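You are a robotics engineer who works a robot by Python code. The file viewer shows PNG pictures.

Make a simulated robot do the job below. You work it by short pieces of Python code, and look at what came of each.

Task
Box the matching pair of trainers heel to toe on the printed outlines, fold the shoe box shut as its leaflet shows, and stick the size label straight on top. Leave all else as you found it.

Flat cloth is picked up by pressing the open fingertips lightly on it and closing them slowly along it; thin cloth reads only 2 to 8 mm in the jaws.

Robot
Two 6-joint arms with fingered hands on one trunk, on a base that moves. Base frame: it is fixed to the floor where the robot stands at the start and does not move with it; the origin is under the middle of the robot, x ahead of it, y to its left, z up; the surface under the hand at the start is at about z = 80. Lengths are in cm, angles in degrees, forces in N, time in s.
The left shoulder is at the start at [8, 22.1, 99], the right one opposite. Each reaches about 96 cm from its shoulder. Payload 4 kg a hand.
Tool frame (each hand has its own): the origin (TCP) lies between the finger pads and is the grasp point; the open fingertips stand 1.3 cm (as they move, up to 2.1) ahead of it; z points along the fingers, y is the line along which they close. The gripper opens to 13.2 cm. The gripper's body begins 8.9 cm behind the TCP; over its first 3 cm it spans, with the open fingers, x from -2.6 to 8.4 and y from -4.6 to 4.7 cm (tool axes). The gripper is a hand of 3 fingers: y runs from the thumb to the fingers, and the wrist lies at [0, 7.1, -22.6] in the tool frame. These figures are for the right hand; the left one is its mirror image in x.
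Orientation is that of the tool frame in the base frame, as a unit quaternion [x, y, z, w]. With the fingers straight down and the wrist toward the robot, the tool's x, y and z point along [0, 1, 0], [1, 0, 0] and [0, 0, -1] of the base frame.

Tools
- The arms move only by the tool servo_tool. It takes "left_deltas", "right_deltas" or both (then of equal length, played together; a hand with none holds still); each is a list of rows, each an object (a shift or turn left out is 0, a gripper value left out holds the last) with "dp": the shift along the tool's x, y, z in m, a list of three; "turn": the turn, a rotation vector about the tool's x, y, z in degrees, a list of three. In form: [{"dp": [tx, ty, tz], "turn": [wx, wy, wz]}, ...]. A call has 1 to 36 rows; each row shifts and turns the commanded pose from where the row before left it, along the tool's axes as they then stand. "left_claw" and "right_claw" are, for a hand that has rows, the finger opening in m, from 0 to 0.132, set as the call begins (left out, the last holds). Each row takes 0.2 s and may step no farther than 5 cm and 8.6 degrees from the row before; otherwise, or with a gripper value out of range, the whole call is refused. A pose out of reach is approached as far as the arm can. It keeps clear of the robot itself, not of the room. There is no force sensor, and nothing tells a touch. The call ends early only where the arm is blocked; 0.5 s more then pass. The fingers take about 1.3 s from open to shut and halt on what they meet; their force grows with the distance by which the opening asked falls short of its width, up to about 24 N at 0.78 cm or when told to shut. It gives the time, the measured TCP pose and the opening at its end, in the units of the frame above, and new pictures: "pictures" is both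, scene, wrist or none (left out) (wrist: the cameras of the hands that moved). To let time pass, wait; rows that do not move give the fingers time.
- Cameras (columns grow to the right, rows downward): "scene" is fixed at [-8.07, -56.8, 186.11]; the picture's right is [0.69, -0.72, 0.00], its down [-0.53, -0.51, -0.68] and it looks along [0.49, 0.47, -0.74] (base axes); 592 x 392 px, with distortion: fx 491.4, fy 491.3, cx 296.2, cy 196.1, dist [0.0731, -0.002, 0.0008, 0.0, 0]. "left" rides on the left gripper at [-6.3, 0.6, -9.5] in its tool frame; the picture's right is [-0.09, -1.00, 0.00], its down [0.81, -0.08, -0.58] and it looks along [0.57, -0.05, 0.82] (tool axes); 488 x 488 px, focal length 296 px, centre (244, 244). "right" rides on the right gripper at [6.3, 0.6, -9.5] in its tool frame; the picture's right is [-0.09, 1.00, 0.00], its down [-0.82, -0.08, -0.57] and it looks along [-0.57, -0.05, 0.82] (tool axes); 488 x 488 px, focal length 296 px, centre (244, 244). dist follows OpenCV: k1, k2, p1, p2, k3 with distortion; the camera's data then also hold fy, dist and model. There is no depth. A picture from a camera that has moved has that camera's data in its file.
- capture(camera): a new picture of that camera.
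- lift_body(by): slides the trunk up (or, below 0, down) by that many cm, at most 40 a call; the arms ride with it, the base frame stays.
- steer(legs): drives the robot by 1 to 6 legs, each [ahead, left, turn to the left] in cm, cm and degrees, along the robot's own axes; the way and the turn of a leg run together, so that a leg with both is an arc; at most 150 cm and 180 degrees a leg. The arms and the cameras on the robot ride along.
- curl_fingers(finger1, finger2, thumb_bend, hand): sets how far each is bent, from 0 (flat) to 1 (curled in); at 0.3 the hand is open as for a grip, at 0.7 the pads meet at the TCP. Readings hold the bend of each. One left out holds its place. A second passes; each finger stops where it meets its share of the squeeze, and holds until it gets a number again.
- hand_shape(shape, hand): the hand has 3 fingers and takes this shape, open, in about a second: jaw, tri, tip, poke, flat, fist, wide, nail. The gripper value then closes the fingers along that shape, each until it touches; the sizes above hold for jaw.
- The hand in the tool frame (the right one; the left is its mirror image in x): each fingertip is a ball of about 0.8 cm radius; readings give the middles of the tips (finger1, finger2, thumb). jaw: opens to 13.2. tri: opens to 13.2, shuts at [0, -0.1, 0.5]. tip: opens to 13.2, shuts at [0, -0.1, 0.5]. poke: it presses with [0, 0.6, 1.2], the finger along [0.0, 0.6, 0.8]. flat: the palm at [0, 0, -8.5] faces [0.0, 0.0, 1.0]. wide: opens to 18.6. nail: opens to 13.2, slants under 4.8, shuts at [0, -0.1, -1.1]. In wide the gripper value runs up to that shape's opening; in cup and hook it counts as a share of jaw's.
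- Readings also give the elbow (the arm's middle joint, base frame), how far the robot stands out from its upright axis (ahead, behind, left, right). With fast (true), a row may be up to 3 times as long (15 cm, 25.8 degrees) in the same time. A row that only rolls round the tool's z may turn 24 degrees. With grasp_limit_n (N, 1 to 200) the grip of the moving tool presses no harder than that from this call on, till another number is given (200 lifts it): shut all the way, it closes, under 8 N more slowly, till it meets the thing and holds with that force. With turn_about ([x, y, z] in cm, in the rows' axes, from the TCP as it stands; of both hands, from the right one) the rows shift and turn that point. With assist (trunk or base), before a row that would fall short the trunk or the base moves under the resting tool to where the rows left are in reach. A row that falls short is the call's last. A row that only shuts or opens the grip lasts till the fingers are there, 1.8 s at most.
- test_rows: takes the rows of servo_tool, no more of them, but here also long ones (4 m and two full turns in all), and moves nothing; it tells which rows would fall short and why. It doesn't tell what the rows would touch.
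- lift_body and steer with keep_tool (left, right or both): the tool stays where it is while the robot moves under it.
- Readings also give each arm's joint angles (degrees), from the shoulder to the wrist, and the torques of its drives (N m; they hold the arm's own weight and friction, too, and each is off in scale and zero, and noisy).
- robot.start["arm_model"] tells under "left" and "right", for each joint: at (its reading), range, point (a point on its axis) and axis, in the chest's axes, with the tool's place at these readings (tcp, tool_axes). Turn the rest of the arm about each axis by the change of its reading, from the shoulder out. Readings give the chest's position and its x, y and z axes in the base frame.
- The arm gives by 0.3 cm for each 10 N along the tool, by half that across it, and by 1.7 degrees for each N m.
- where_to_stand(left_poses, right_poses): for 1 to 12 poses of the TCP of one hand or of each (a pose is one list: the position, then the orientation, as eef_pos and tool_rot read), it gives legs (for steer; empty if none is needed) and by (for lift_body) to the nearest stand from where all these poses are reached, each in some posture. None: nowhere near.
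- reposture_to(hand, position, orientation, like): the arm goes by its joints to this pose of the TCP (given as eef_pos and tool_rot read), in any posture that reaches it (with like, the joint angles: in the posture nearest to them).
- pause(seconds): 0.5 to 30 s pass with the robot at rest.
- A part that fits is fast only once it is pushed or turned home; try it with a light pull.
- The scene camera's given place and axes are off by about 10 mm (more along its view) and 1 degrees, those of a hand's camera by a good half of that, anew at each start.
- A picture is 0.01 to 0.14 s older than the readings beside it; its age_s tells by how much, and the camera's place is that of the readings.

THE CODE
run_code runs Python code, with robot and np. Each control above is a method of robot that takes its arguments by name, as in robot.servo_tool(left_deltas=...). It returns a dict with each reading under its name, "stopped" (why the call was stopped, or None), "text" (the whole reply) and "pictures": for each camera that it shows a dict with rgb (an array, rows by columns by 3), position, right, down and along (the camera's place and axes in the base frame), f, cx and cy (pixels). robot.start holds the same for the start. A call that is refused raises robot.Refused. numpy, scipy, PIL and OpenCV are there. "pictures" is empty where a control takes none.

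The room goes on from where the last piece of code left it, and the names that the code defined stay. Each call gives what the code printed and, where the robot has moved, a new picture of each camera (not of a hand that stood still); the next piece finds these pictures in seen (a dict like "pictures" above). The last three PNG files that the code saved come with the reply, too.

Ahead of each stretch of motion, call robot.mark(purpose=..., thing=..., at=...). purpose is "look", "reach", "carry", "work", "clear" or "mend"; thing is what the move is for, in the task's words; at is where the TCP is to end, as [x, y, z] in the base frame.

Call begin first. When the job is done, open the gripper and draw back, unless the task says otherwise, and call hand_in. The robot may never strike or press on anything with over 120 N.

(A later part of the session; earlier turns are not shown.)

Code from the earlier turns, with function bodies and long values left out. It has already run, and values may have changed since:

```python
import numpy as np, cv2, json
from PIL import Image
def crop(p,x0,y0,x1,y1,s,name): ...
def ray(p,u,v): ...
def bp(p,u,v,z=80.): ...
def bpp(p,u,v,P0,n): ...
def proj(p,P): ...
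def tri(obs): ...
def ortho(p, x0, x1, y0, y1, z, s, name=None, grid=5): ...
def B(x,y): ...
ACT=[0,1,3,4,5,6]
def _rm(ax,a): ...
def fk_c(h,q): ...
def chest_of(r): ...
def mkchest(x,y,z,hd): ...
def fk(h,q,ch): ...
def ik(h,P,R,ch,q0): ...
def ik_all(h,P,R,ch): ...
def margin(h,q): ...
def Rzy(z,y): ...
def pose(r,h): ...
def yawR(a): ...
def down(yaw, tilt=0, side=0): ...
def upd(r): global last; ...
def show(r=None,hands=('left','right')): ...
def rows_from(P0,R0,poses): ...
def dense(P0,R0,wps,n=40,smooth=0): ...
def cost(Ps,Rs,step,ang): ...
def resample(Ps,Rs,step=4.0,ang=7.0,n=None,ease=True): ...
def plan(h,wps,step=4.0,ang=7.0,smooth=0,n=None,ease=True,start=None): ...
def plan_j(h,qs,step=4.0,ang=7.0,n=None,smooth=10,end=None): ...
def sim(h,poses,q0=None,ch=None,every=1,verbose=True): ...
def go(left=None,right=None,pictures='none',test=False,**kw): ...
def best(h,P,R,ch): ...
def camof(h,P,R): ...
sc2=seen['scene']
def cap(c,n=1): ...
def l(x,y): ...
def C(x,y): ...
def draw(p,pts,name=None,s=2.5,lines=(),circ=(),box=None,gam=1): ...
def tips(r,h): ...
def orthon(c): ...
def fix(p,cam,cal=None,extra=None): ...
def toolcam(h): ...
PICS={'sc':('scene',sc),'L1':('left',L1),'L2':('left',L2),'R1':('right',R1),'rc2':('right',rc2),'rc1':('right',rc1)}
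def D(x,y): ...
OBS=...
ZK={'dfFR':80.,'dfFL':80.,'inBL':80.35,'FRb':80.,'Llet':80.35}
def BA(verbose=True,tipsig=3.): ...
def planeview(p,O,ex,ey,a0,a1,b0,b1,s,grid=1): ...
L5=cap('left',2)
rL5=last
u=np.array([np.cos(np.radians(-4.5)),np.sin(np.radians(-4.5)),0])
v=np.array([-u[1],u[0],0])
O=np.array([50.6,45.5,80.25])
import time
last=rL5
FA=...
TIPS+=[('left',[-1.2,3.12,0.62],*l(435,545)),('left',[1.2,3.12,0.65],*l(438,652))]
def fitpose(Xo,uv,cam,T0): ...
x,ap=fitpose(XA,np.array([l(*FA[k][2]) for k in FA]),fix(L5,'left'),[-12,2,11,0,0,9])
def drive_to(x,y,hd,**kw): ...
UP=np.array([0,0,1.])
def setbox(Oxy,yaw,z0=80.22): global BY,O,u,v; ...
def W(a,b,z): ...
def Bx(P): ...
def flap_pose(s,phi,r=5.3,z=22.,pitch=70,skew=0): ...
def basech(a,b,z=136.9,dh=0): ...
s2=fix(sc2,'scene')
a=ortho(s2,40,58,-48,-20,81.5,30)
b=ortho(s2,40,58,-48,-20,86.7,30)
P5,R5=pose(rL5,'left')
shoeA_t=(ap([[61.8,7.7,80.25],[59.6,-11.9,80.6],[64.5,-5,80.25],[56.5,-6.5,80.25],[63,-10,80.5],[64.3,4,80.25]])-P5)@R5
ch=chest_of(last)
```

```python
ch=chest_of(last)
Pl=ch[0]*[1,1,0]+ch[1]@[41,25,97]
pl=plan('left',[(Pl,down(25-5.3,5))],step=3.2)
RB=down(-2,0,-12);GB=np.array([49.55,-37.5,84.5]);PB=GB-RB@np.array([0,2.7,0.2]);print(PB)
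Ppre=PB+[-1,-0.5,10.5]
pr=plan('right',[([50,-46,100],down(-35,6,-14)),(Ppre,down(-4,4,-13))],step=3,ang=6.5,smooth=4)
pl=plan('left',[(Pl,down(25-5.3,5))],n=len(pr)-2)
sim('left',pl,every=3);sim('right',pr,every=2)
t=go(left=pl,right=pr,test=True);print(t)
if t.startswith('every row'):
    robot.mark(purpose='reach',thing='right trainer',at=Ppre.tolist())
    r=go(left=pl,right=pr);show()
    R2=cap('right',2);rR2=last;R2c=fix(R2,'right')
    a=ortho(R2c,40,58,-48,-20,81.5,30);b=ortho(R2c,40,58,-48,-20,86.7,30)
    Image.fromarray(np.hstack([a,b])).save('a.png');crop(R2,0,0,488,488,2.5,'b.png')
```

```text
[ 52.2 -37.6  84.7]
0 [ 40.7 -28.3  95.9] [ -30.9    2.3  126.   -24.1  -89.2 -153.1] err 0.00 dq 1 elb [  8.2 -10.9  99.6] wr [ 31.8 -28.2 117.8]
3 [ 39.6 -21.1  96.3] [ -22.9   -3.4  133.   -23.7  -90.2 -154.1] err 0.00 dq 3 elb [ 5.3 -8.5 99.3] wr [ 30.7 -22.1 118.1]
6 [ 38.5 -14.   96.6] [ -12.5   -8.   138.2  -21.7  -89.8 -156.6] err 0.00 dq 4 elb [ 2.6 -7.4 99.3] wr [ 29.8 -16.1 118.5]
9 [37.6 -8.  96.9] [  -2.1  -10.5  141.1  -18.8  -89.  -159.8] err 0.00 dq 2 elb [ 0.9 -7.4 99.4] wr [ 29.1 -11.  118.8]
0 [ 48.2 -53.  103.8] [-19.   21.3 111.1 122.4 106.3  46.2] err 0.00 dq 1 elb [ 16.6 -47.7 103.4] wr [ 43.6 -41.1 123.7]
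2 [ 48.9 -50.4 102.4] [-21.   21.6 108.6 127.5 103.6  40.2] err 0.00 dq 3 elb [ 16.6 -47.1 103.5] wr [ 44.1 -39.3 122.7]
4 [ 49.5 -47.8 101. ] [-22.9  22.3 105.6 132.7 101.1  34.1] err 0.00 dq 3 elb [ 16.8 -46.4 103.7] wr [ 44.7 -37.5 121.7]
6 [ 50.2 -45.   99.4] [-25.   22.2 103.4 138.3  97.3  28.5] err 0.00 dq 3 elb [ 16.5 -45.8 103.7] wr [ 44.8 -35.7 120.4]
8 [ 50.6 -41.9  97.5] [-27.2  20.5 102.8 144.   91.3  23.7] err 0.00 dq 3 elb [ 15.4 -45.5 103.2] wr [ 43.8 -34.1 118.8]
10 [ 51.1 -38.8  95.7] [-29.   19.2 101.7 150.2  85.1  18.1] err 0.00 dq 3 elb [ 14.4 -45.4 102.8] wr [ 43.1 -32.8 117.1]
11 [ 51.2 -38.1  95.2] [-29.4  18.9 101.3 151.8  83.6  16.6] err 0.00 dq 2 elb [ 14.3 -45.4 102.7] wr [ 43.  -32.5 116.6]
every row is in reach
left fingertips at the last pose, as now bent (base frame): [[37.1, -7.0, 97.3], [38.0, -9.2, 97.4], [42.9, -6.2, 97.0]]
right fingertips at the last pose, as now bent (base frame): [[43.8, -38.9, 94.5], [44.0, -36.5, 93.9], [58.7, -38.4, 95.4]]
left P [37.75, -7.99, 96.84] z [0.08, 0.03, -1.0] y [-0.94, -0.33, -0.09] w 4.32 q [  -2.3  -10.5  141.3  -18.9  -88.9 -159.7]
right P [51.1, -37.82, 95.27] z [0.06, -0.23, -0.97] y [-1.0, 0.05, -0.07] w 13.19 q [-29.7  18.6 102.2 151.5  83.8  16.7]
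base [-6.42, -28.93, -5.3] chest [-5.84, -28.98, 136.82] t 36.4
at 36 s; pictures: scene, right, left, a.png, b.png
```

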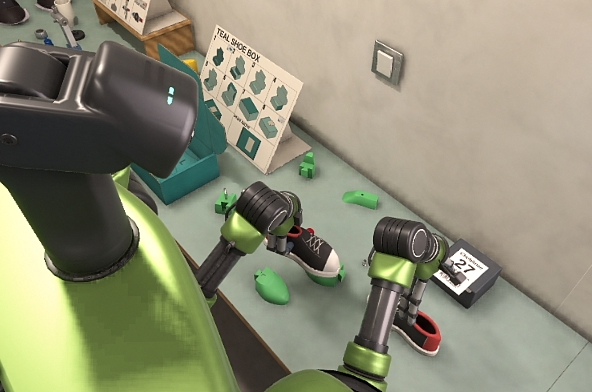

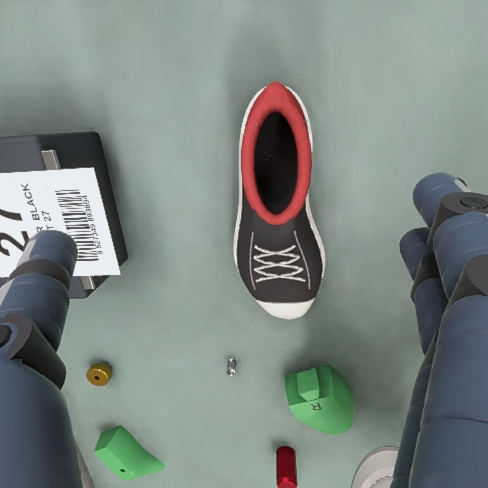

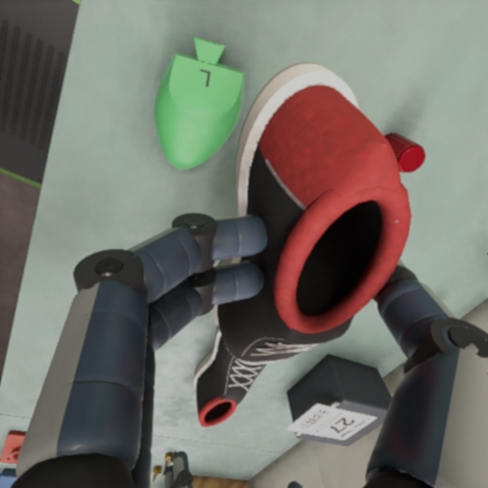

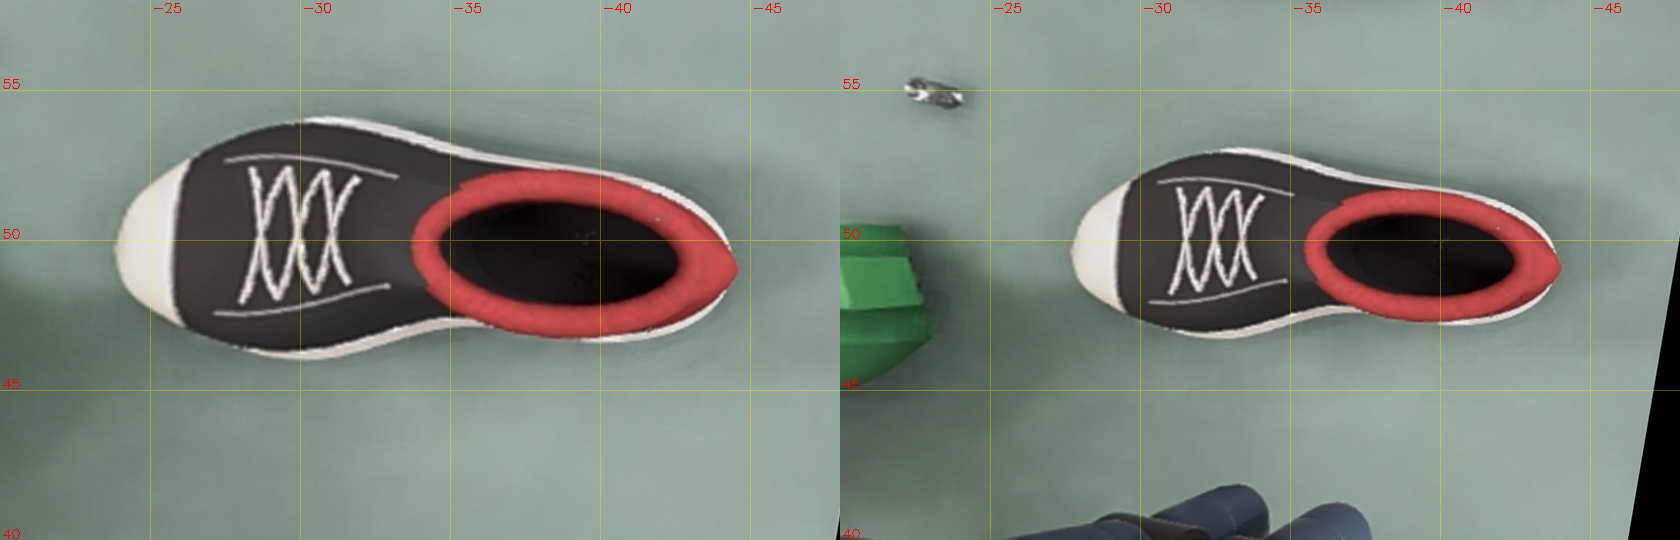

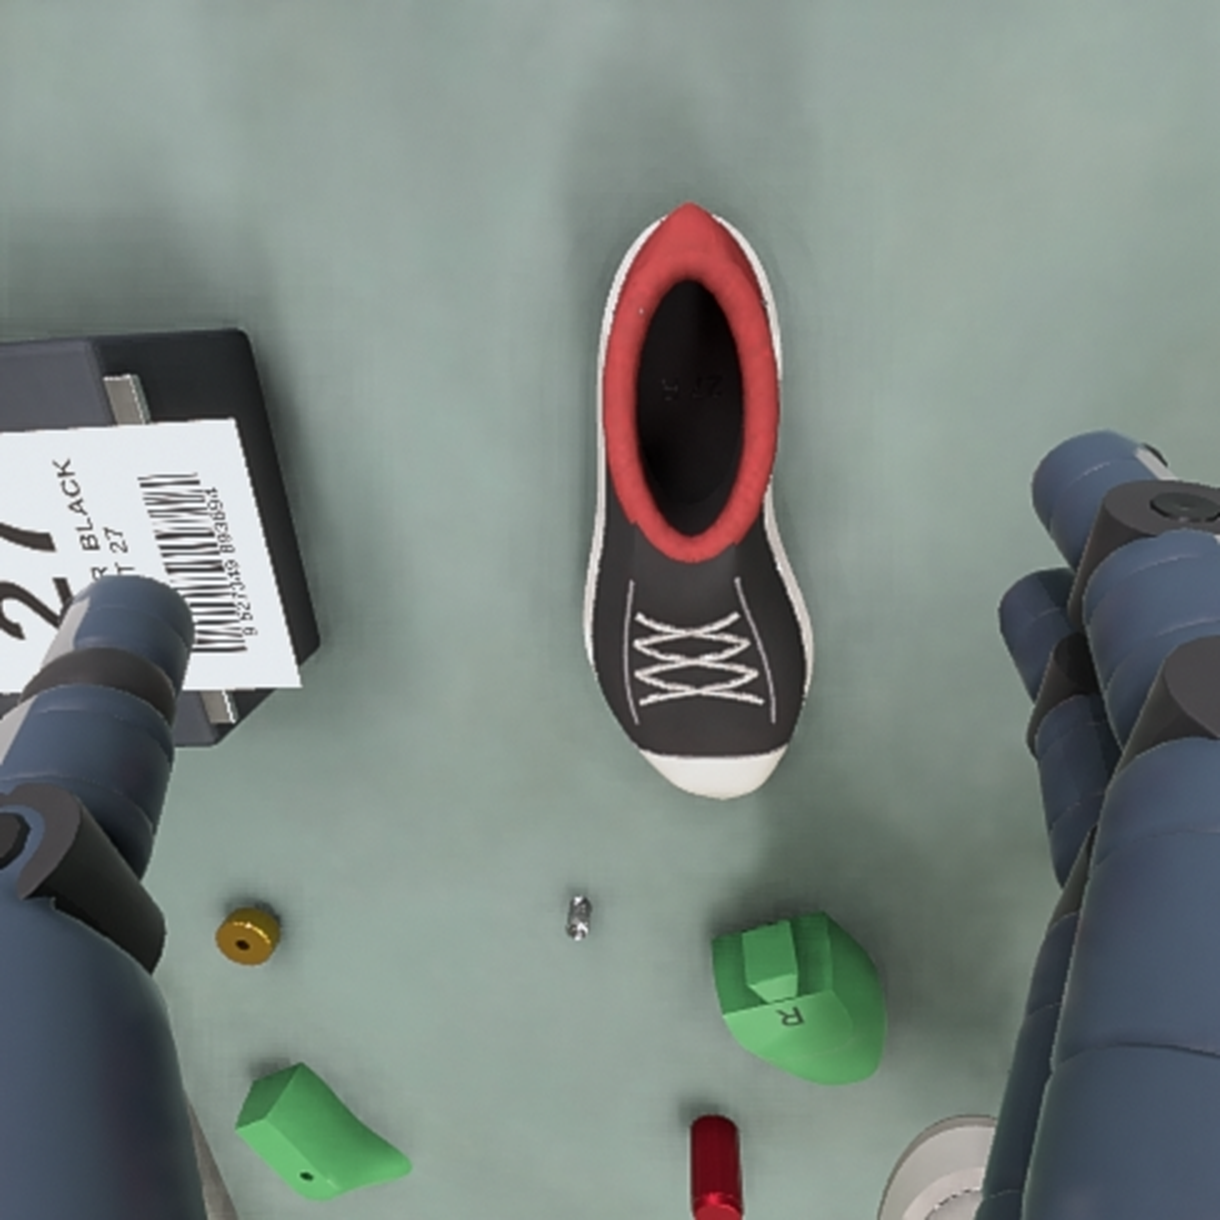

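```python
np.set_printoptions(precision=2,suppress=True,linewidth=170)
RB=down(-2.5,0,-12);GB=np.array([49.6,-37.6,84.5]);PB=GB-RB@np.array([0,2.7,0.2]);print(PB)
robot.mark(purpose='reach',thing='right trainer',at=PB.tolist())
r=upd(robot.curl_fingers(finger1=0.34,finger2=0.34,thumb_bend=0.58,hand='right'))
pr=plan('right',[(PB+[0,0,5.5],RB),(PB,RB)],step=3,smooth=2)
sim('right',pr,every=3)
r=go(right=pr);show(hands=['right']);print(r['right_fingertips'],r['right_bend'])
R3=cap('right',2);crop(R3,0,0,488,488,2.5,'a.png');rR3=last
```

```text
[ 52.3  -37.68  84.7 ]
0 [ 51.41 -37.78  93.98] [-29.15  18.89  99.53 152.53  82.48  17.17] err 0.00 dq 3 elb [ 14.24 -45.32 102.61] wr [ 43.39 -32.41 115.55]
3 [ 52.3  -37.68  86.03] [-27.91  18.4   87.31 154.19  73.03  21.06] err 0.00 dq 4 elb [ 14.1  -45.75 102.47] wr [ 45.43 -32.68 108.09]
4 [ 52.3  -37.68  84.7 ] [-27.92  18.1   85.51 153.89  71.13  22.03] err 0.00 dq 2 elb [ 13.93 -45.82 102.39] wr [ 45.43 -32.68 106.75]
right P [52.42, -37.72, 84.72] z [-0.01, -0.21, -0.98] y [-1.0, 0.04, 0.0] w 8.44 q [-27.9  18.2  85.6 154.1  71.2  21.6]
base [-6.42, -28.93, -5.3] chest [-5.84, -28.98, 136.82] t 39.2
[[1.26, 6.78, 0.6], [-1.23, 6.74, 0.57], [-0.01, -3.06, 0.43]] [0.34, 0.34, 0.57]
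at 39 s; pictures: scene, right, a.png
```

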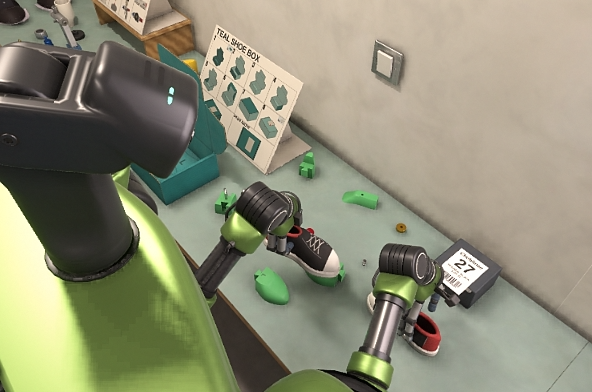

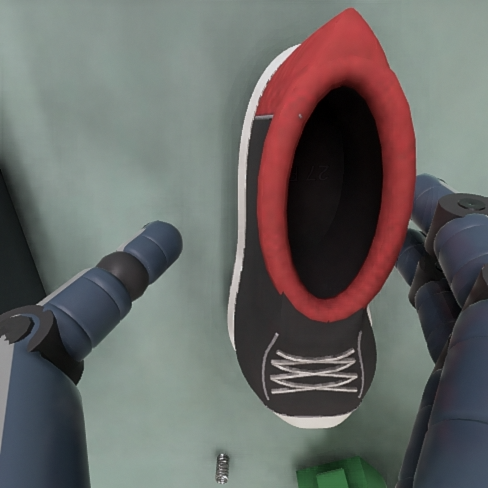

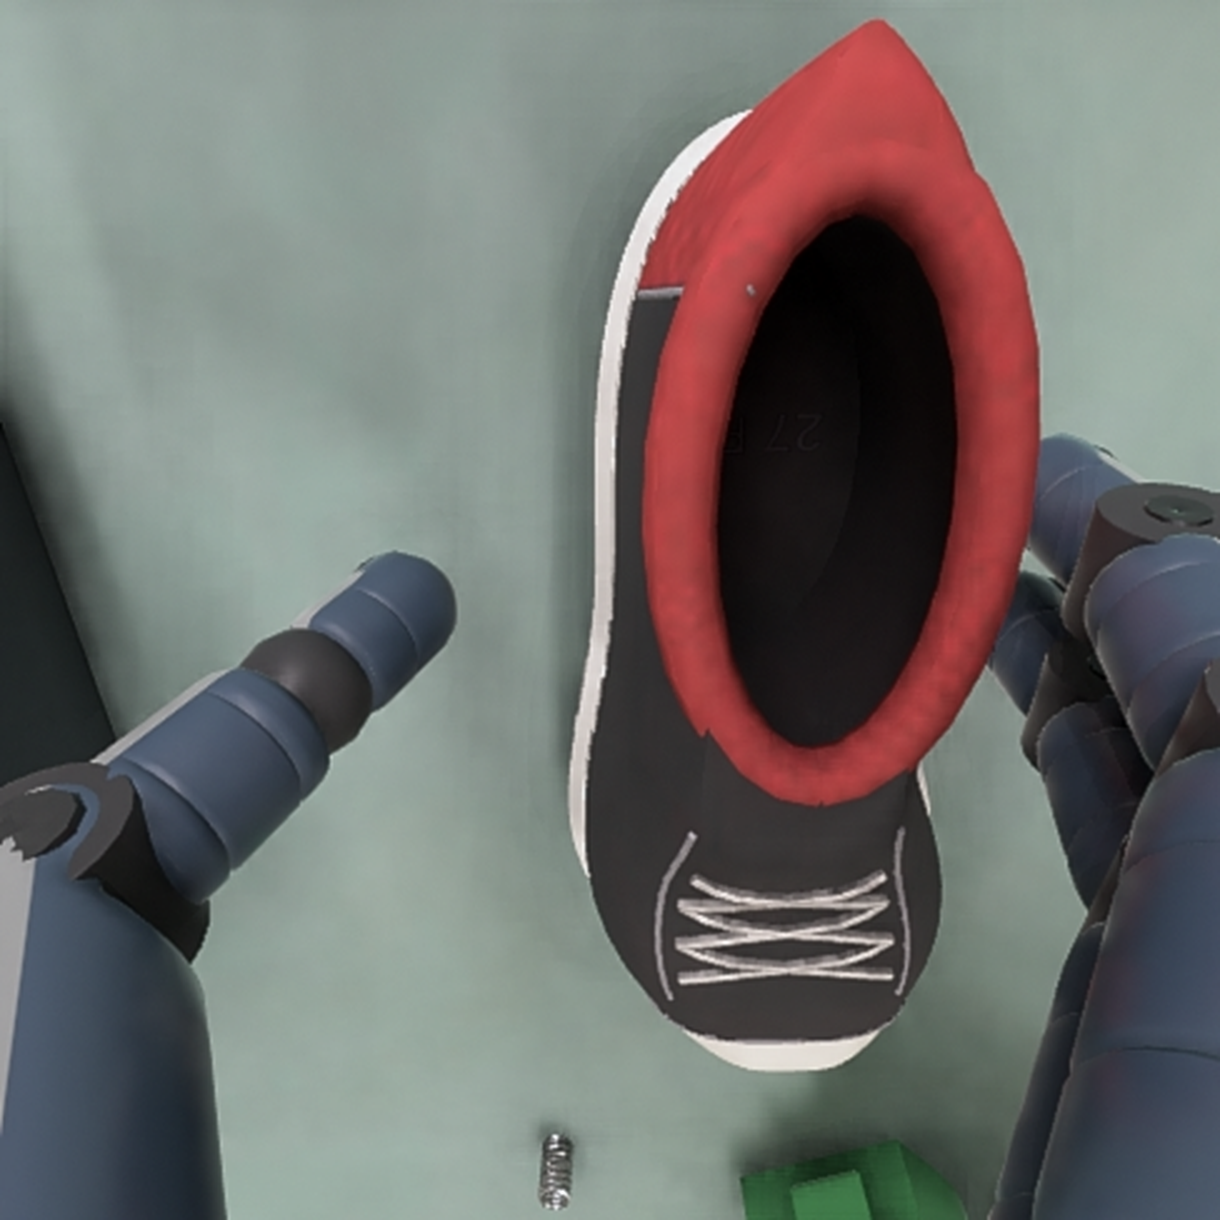

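```python
r=upd(robot.curl_fingers(finger1=0.47,finger2=0.47,thumb_bend=0.81,hand='right'));print(r['right_fingertips'],r['right_bend'],r['right_gripper_width'])
R4=cap('right',1);rR4=last
ch=chest_of(last);P,R=pose(last,'right')
Pr=ch[0]*[1,1,0]+ch[1]@[42,-31,97]
pr=plan('right',[(P+[0,0,10],R),(Pr,down(-33-5.3,4,-12))],step=3.5,smooth=5)
q,e,m=sim('right',pr,every=2);print(e,m)
if 3.7<r['right_gripper_width']<5.2 and e<0.1:
    robot.mark(purpose='carry',thing='right trainer',at=Pr.tolist())
    r=go(right=pr);show();print(r['right_fingertips'],r['right_bend'])
R5=cap('right',2);rR5=last
Image.fromarray(np.hstack([np.array(Image.fromarray(p['rgb']).resize((854,854),Image.LANCZOS)) for p in (R4,R5)])).save('a.png');crop(R5,0,0,488,488,2.5,'b.png')
```

```text
[[1.17, 5.79, 0.34], [-1.21, 5.91, 0.51], [-0.01, 0.19, -0.3]] [0.4, 0.39, 0.82] 4.3
0 [ 52.43 -37.73  86.4 ] [-27.75  18.75  87.47 154.55  73.55  20.42] err 0.00 dq 2 elb [ 14.32 -45.71 102.57] wr [ 45.64 -32.75 108.48]
2 [ 51.92 -38.43  92.99] [-27.33  20.44  96.33 155.12  83.22  16.31] err 0.00 dq 5 elb [ 15.29 -45.43 103.04] wr [ 45.17 -33.32 115.06]
4 [ 48.31 -43.33  95.19] [-24.08  15.48 107.46 152.98  89.4   16.29] err 0.00 dq 5 elb [ 12.8  -47.28 101.73] wr [ 41.91 -37.36 117.15]
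6 [ 44.31 -48.76  95.65] [-19.52   9.42 116.51 150.98  92.37  16.98] err 0.00 dq 4 elb [  9.44 -49.26 100.48] wr [ 38.43 -41.88 117.49]
8 [ 40.32 -54.19  96.12] [-13.67   3.9  124.21 149.71  94.06  17.08] err 0.00 dq 4 elb [  6.13 -50.76  99.7 ] wr [ 35.05 -46.48 117.83]
10 [ 36.33 -59.61  96.58] [ -6.19  -0.95 130.55 149.46  94.49  16.44] err 0.00 dq 4 elb [  3.03 -51.64  99.3 ] wr [ 31.78 -51.16 118.18]
12 [ 33.33 -63.68  96.93] [  0.65  -3.97 134.33 150.08  94.03  15.37] err 0.00 dq 2 elb [  1.04 -51.81  99.18] wr [ 29.39 -54.74 118.45]
1.2794709278063764e-11 8.883729482834553
left P [37.69, -8.08, 96.87] z [0.08, 0.03, -1.0] y [-0.94, -0.34, -0.09] w 4.32 q [  -2.3  -10.5  141.2  -18.9  -88.9 -159.6]
right P [33.09, -63.65, 96.88] z [-0.07, -0.2, -0.98] y [-0.79, 0.6, -0.07] w 4.27 q [  0.5  -4.4 134.8 150.1  93.9  15.5]
base [-6.42, -28.93, -5.3] chest [-5.9, -29.08, 136.86] t 43.8
[[1.17, 6.02, 0.39], [-1.14, 6.08, 0.57], [0.04, 0.4, -0.4]] [0.39, 0.38, 0.84]
at 44 s; pictures: scene, right, a.png, b.png
```

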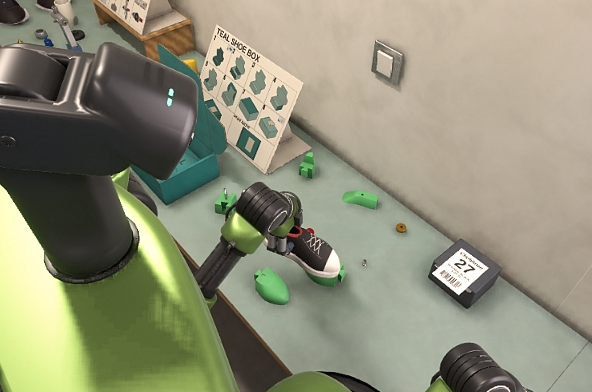

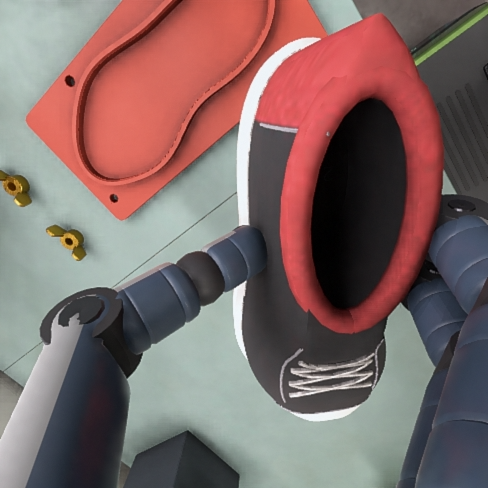

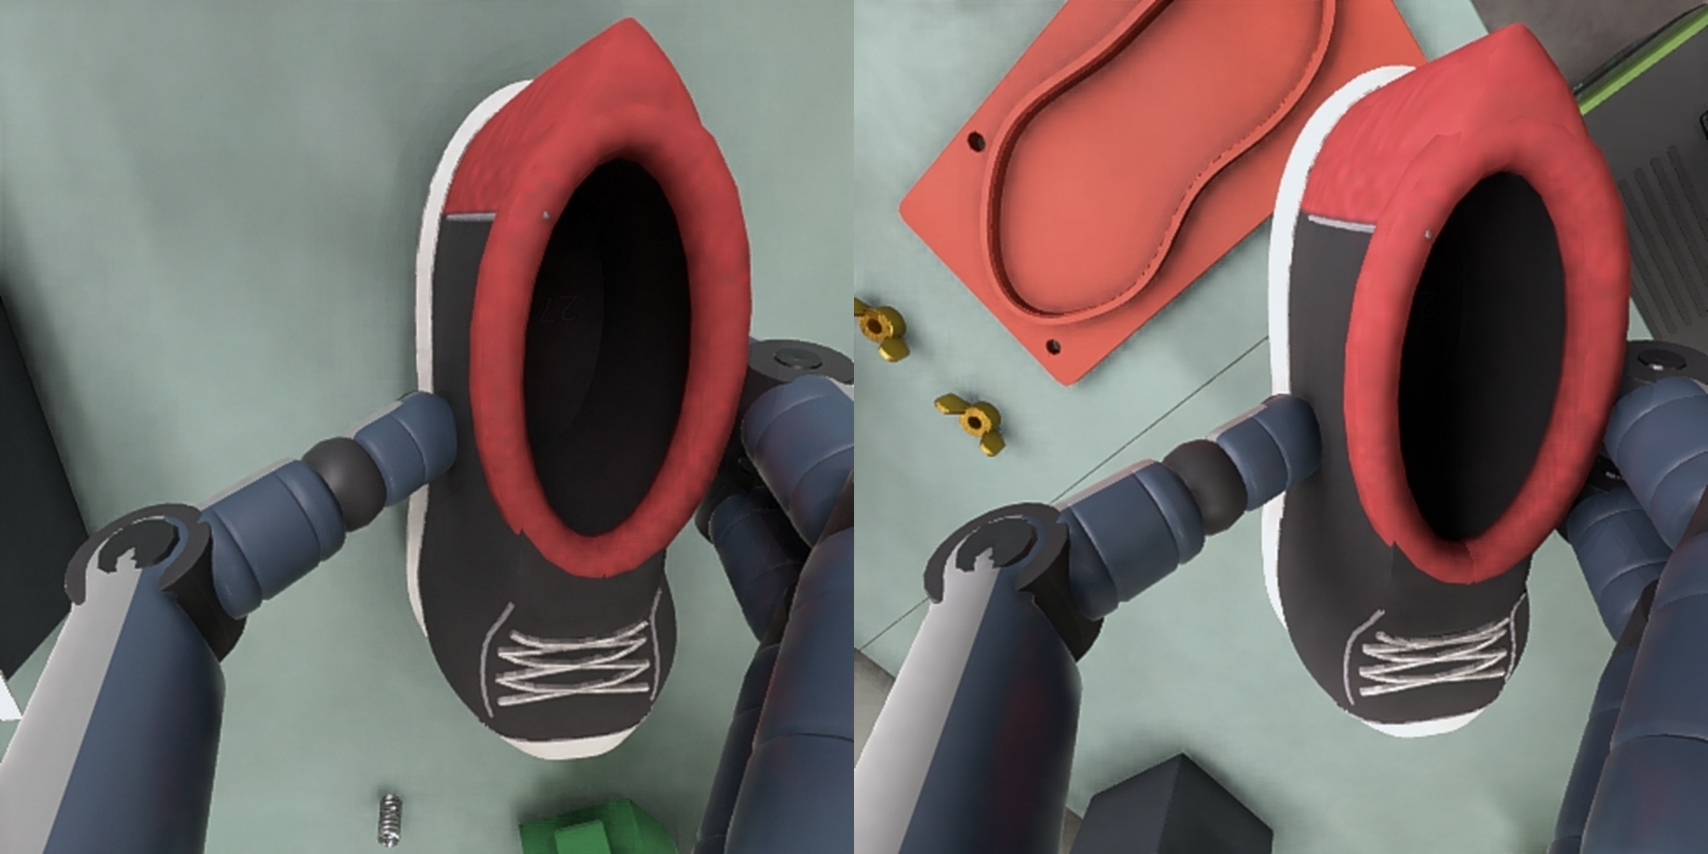

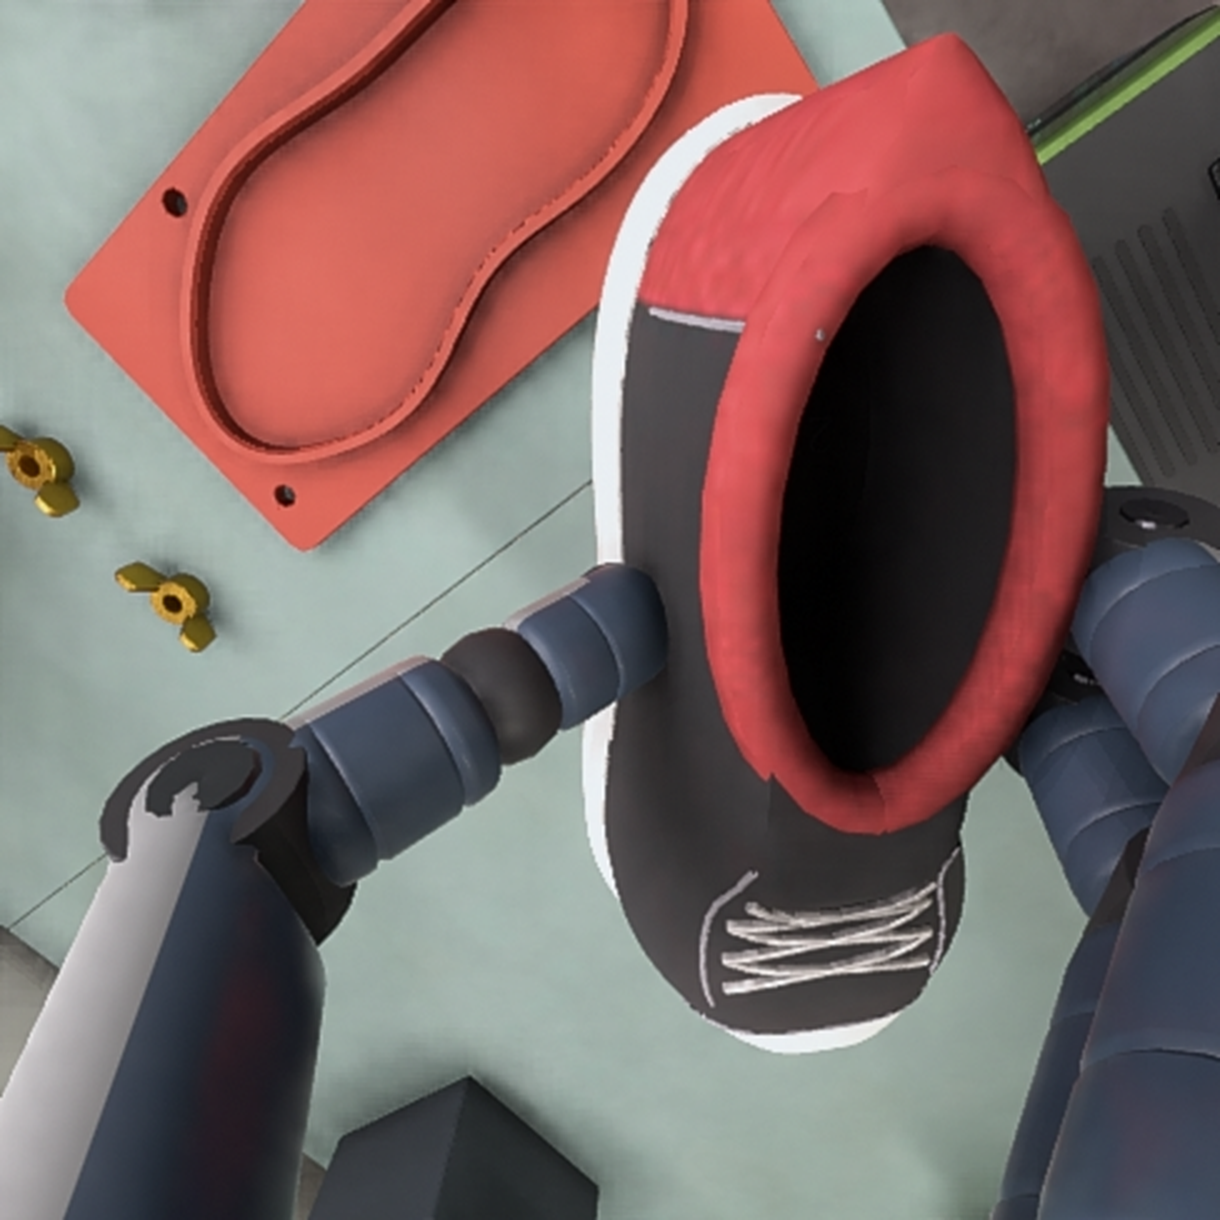

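```python
PICS['R2']=('right',R2);PICS['R3']=('right',R3);PICS['R5']=('right',R5)
OBS['hole']+=[('R2',*l(306,1176))];OBS['brass']+=[('R2',*l(242,944))];OBS['Rlet']+=[('R2',*l(791,1017))]
OBS['labFR']+=[('R2',*l(235,419))];OBS['labFL']+=[('R2',*l(301,687))]
OBS['dfFR']+=[('R2',*l(246,329))];OBS['dfFL']+=[('R2',*l(321,646))]
OBS['wn1']=[('R1',*l(210,141)),('R5',*l(30,467))];OBS['wn2']=[('R1',*l(354,215)),('R5',*l(173,604))];OBS['ph']=[('R1',*l(381,21)),('R5',*l(286,495))]
FB={'dot':((641,311),(751,291),(820,334)),'l1':((632,578),(693,833),(756,873)),'l2':((638,724),(670,1000),(711,1005)),'r1':((737,577),(902,829),(960,848)),'r2':((773,722),(898,995),(932,972)),'heel':((690,204),(876,20),(950,34)),'notch':((635,522),(707,731),(772,774)),
 'e1':((638,616),(693,878),(748,907)),'e2':((737,614),(884,876),(933,886)),'e3':((640,702),(680,977),(724,989)),'e4':((763,704),(892,975),(929,963))}
for k,(a,b,c) in FB.items(): OBS['B'+k]=[('R2',*l(*a)),('R3',*l(*b))]
TIPS+=[('right',[0,-3.06,0.43],*l(398,607))]
X,EX=BA(verbose=False)
XB=np.array([X['B'+k] for k in FB]);XA=np.array([X['A'+k] for k in FA])
xB,apB=fitpose(XB,np.array([l(*FB[k][2]) for k in FB]),fix(R5,'right'),[-16,-23,12,0,0,-35]);print(xB)
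xA,apA=fitpose(XA,np.array([l(*FA[k][2]) for k in FA]),fix(L5,'left'),[-12,2,11,0,0,9]);print(xA)
print(apB([[49.2,-44.3,80.25],[49.8,-24.8,80.6]]))
time.sleep(1.5);R6=cap('right');L7=cap('left')
for a,b,p0 in ((R5,R6,np.float32([[328,134],[260,124],[300,363],[372,385]])),(L5,L7,np.float32([[396,220],[265,160],[305,208],[290,350]]))):
    p1,st,er=cv2.calcOpticalFlowPyrLK(cv2.cvtColor(a['rgb'],cv2.COLOR_RGB2GRAY),cv2.cvtColor(b['rgb'],cv2.COLOR_RGB2GRAY),p0,None);print((p1-p0).round(1).tolist())
for k in ('FLt','FRt','BLt','BRt','inBL','FRb','labFL','labFR','labBL','labBR'): print(k,X[k])
```

```text
{'left': [-0.16, -0.43, -1.34, 0.92, 0.11, -0.17], 'right': [0.22, -0.23, 0.04, 0.05, 0.25, -0.22], 'scene': [-0.28, 0.4, -0.23, 0.15, -0.63, -1.34]} dz 0.31638988092351056
res [ 1.   1.  -0.1 -0.3  0.6  0.6  0.1 -0.8 -0.2  1.6 -0.5 -0.5 -1.2  0.4 -0.1 -0.3  0.9 -0.3  0.  -0.6 -0.6 -0.6]
[-17.76 -24.33  12.1   -7.13  -7.72 -32.64]
res [-0.5 -1.2  0.2 -1.7 -1.  -0.8  1.   0.9 -0.1  0.5  0.6  2.1]
[-12.23   2.31  11.44   8.03   1.46  11.03]
[[ 26.99 -67.6   93.08]
 [ 38.07 -51.58  91.97]]
[[-0.10000000149011612, -0.10000000149011612], [-0.0, -0.0], [0.0, 0.0], [0.0, -0.0]]
[[-0.699999988079071, 1.7999999523162842], [0.6000000238418579, 0.30000001192092896], [0.4000000059604645, 1.2000000476837158], [-2.4000000953674316, -1.100000023841858]]
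FLt [33.41 59.21 89.06]
FRt [31.76 34.86 89.12]
BLt [51.61 57.82 89.35]
BRt [49.63 33.43 89.78]
inBL [51.19 56.88 80.67]
FRb [31.75 34.71 80.33]
labFL [ 61.27 -33.37  87.59]
labFR [ 60.74 -40.89  87.54]
labBL [ 72.73 -34.04  87.65]
labBR [ 72.1  -41.83  87.85]
at 44 s; pictures: none, as the robot has not moved
```

```python
T=W(-58,0,0);print(T)
robot.mark(purpose='carry',thing='pair of trainers',at=[36,71,97])
r=drive_to(T[0],T[1],-4.5);show()
print(r['left_fingertips'],r['right_fingertips'])
L8=cap('left',2);R7=cap('right',2);rD=last
crop(L8,0,0,488,488,2.5,'a.png');crop(R7,0,0,488,488,2.5,'b.png')
```

```text
[-7.17 50.15 80.22]
left P [37.0, 71.08, 96.89] z [0.08, 0.03, -1.0] y [-0.94, -0.34, -0.09] w 4.32 q [  -2.3  -10.5  141.2  -18.9  -88.9 -159.6]
right P [32.98, 15.59, 96.86] z [-0.07, -0.21, -0.98] y [-0.8, 0.6, -0.07] w 4.27 q [  0.4  -4.4 134.7 150.   93.9  15.5]
base [-6.92, 49.88, -4.9] chest [-6.43, 49.77, 136.81] t 48.2
[[-1.23, 0.11, -0.39], [1.22, 0.02, -0.49], [0.08, -5.55, 0.35]] [[1.17, 6.02, 0.39], [-1.14, 6.08, 0.57], [0.04, 0.4, -0.4]]
at 48 s; pictures: scene, right, left, a.png, b.png
```

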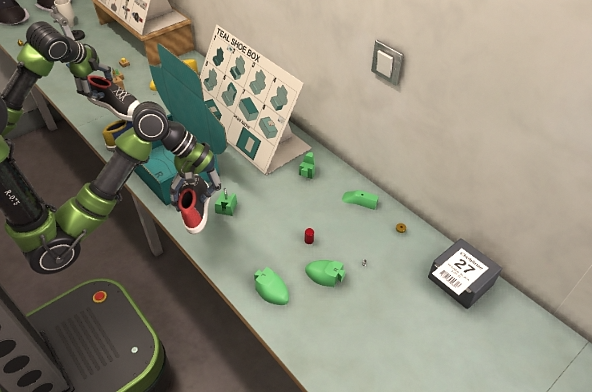

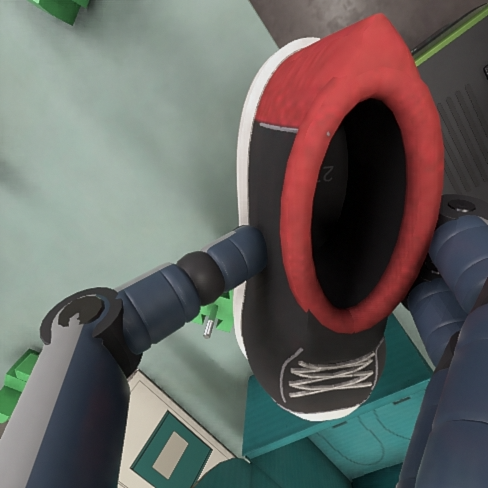

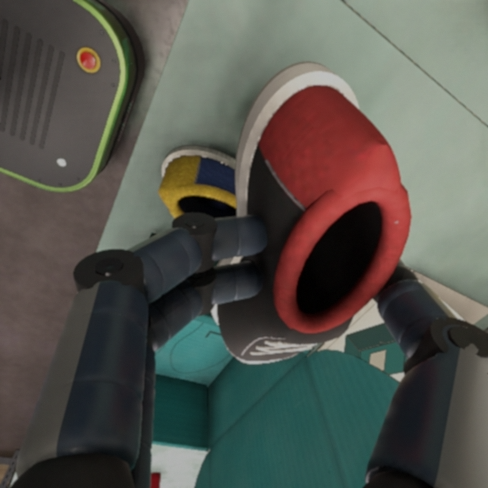

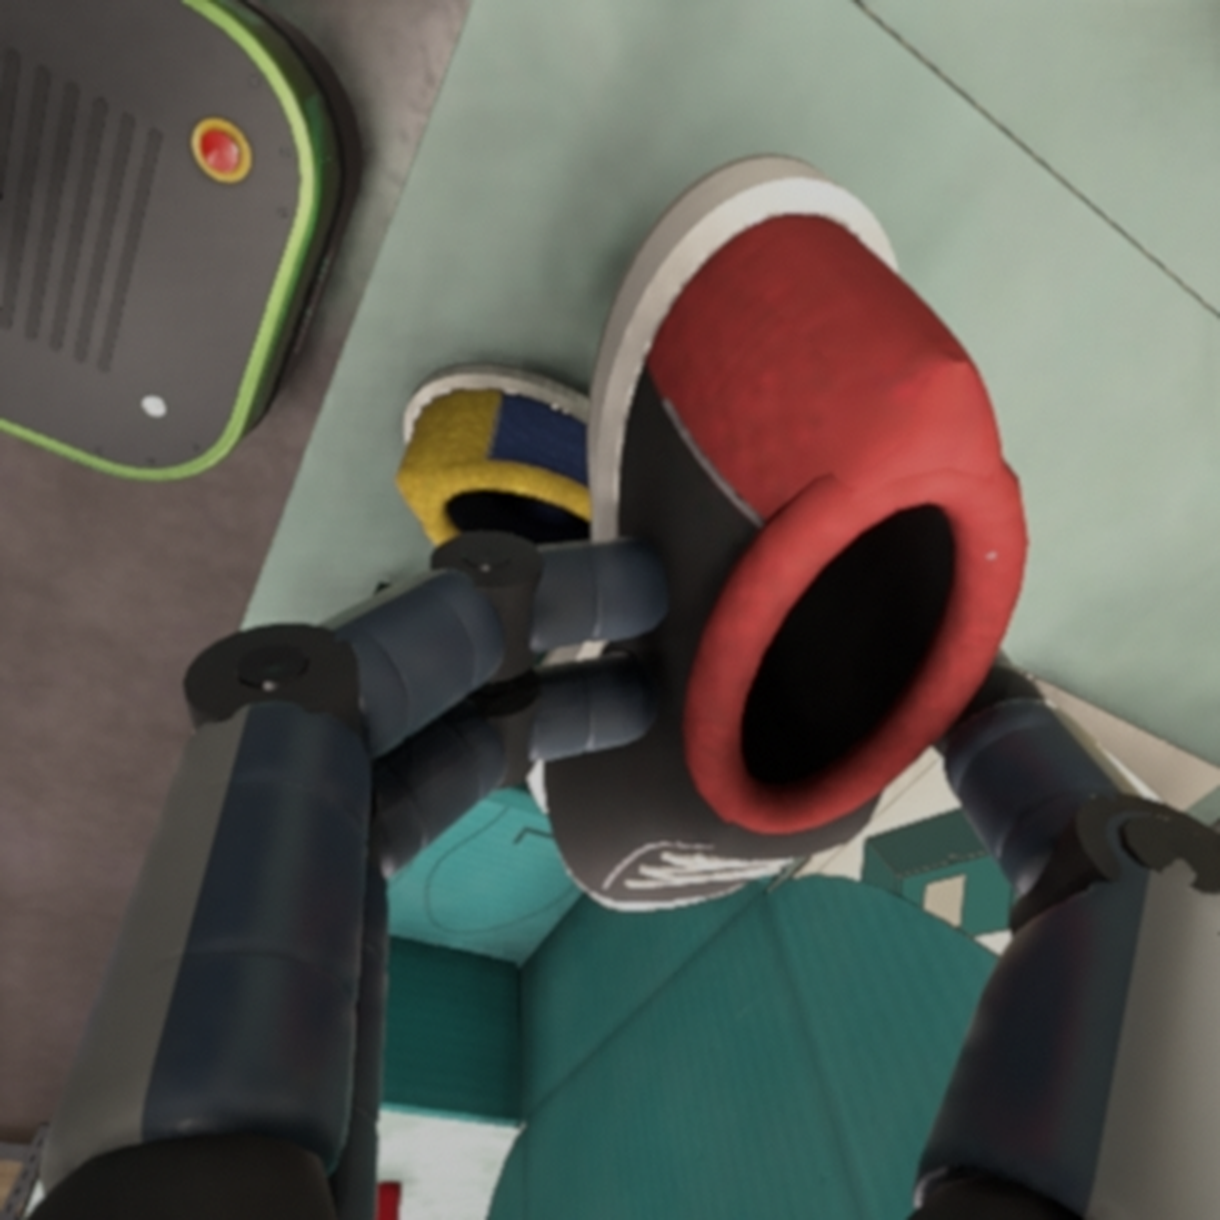

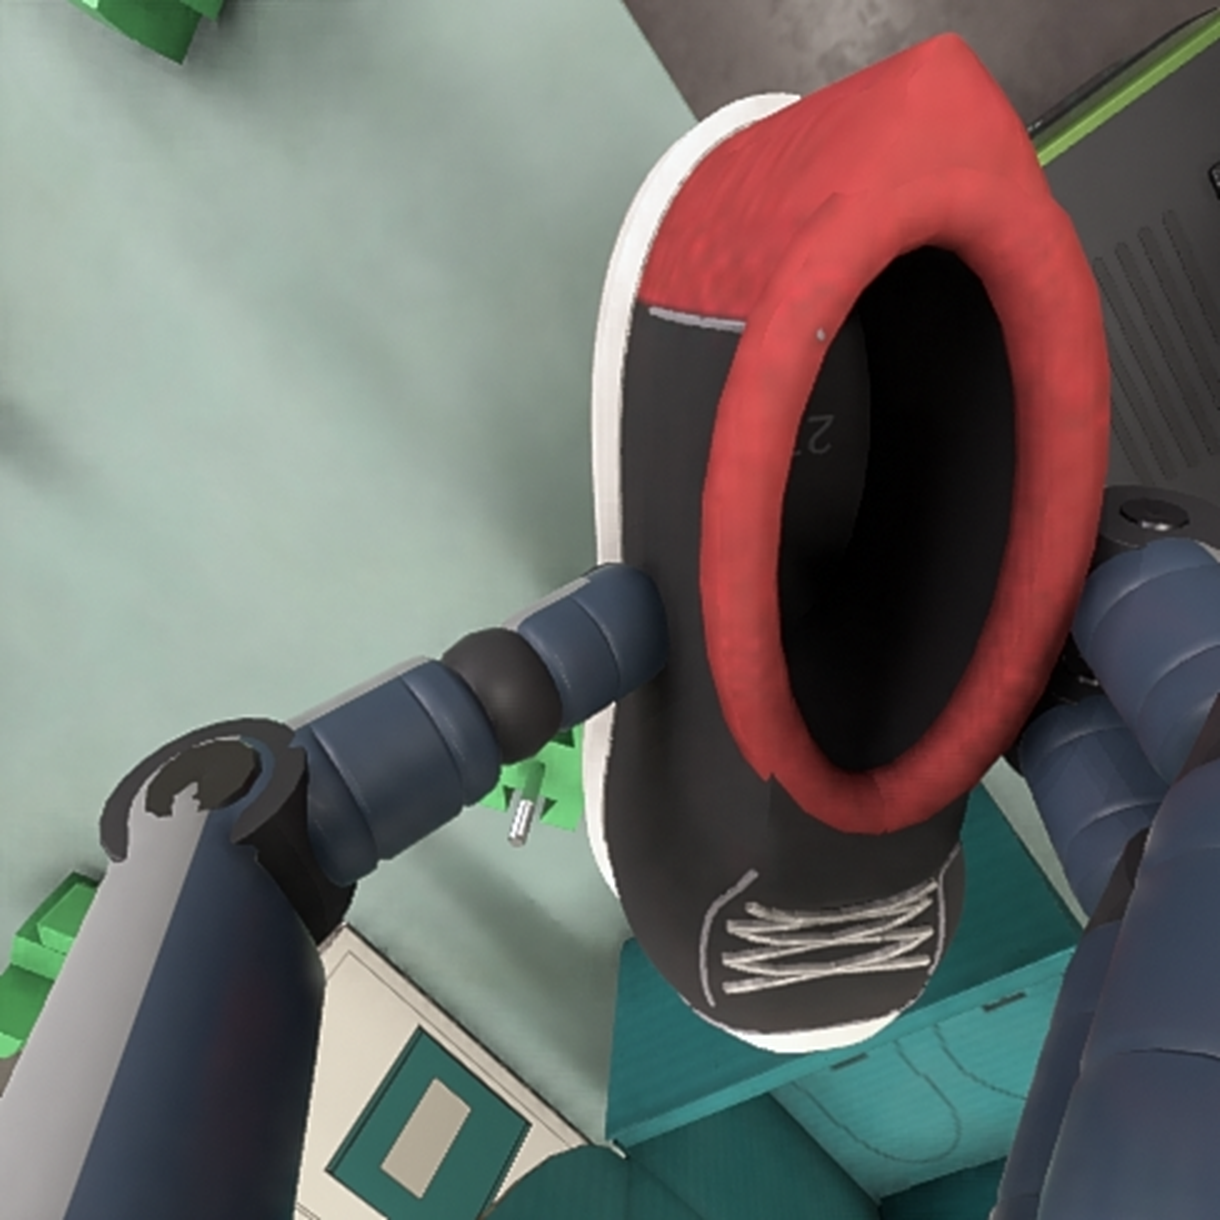

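```python
PICS['L8']=('left',L8);PICS['R7']=('right',R7)
OBS['inBR']=[('L1',*l(288,626)),('L8',*l(520,966))];ZK['inBR']=80.35
OBS['inBL']+=[('R7',*l(880,1199))]
OBS['BRb']=[('R7',*l(622,941)),('sc',*B(648,828))];ZK['BRb']=80.
OBS['BRt']=[('R7',*l(606,1140)),('L1',*l(229,743))]
OBS['Llet']+=[('L8',*l(515,843))] if False else []
OBS['leafBR']=[('R7',*l(347,924)),('sc',*B(880,826))]
X,EX=BA(verbose=False)
for k in ('FLt','FRt','BLt','BRt','inBL','inBR','FRb','BRb','Llet'): print(k,X[k],Bx(X[k]))
def camk(k): return fix(PICS[k][1],PICS[k][0],extra=EX.get(k))
def boxlines(D=18.2,Wd=12.2,H=9.0):
    b=[W(0,-Wd,0),W(0,Wd,0),W(-D,Wd,0),W(-D,-Wd,0),W(0,-Wd,0)];t=[p+H*UP for p in b]
    return [b,t]+[[p,q] for p,q in zip(b,t)]
a=draw(camk('L8'),[],lines=boxlines(),box=(120,280,420,488),s=3,gam=0.7);b=draw(camk('R7'),[],lines=boxlines(),box=(188,280,488,488),s=3,gam=0.7)
Image.fromarray(np.hstack([a,b])).save('a.png')
draw(camk('L1'),[],'b.png',lines=boxlines(),box=(0,50,330,330),s=4,gam=0.7)
crop(R7,230,340,450,488,7,'c.png')
```

```text
{'left': [-0.15, -0.44, -1.35, 0.9, 0.09, -0.23], 'right': [0.22, -0.24, 0.05, 0.06, 0.28, -0.14], 'scene': [-0.21, 0.38, -0.24, 0.14, -0.66, -1.33]} dz 0.297742332618074
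FLt [33.37 59.18 89.12] [-18.29  12.19   8.9 ]
FRt [31.75 34.86 89.15] [-18.   -12.19   8.93]
BLt [51.6  57.83 89.34] [-0.01 12.27  9.12]
BRt [49.55 33.32 89.78] [ -0.13 -12.33   9.56]
inBL [51.03 56.88 80.65] [-0.51 11.28  0.43]
inBR [49.57 34.44 80.63] [ -0.2  -11.21   0.41]
FRb [31.74 34.67 80.32] [-17.99 -12.38   0.1 ]
BRb [49.92 33.58 80.3 ] [  0.21 -12.04   0.08]
Llet [46.71 46.68 80.64] [-4.01  0.77  0.42]
at 48 s; pictures: a.png, b.png, c.png
```

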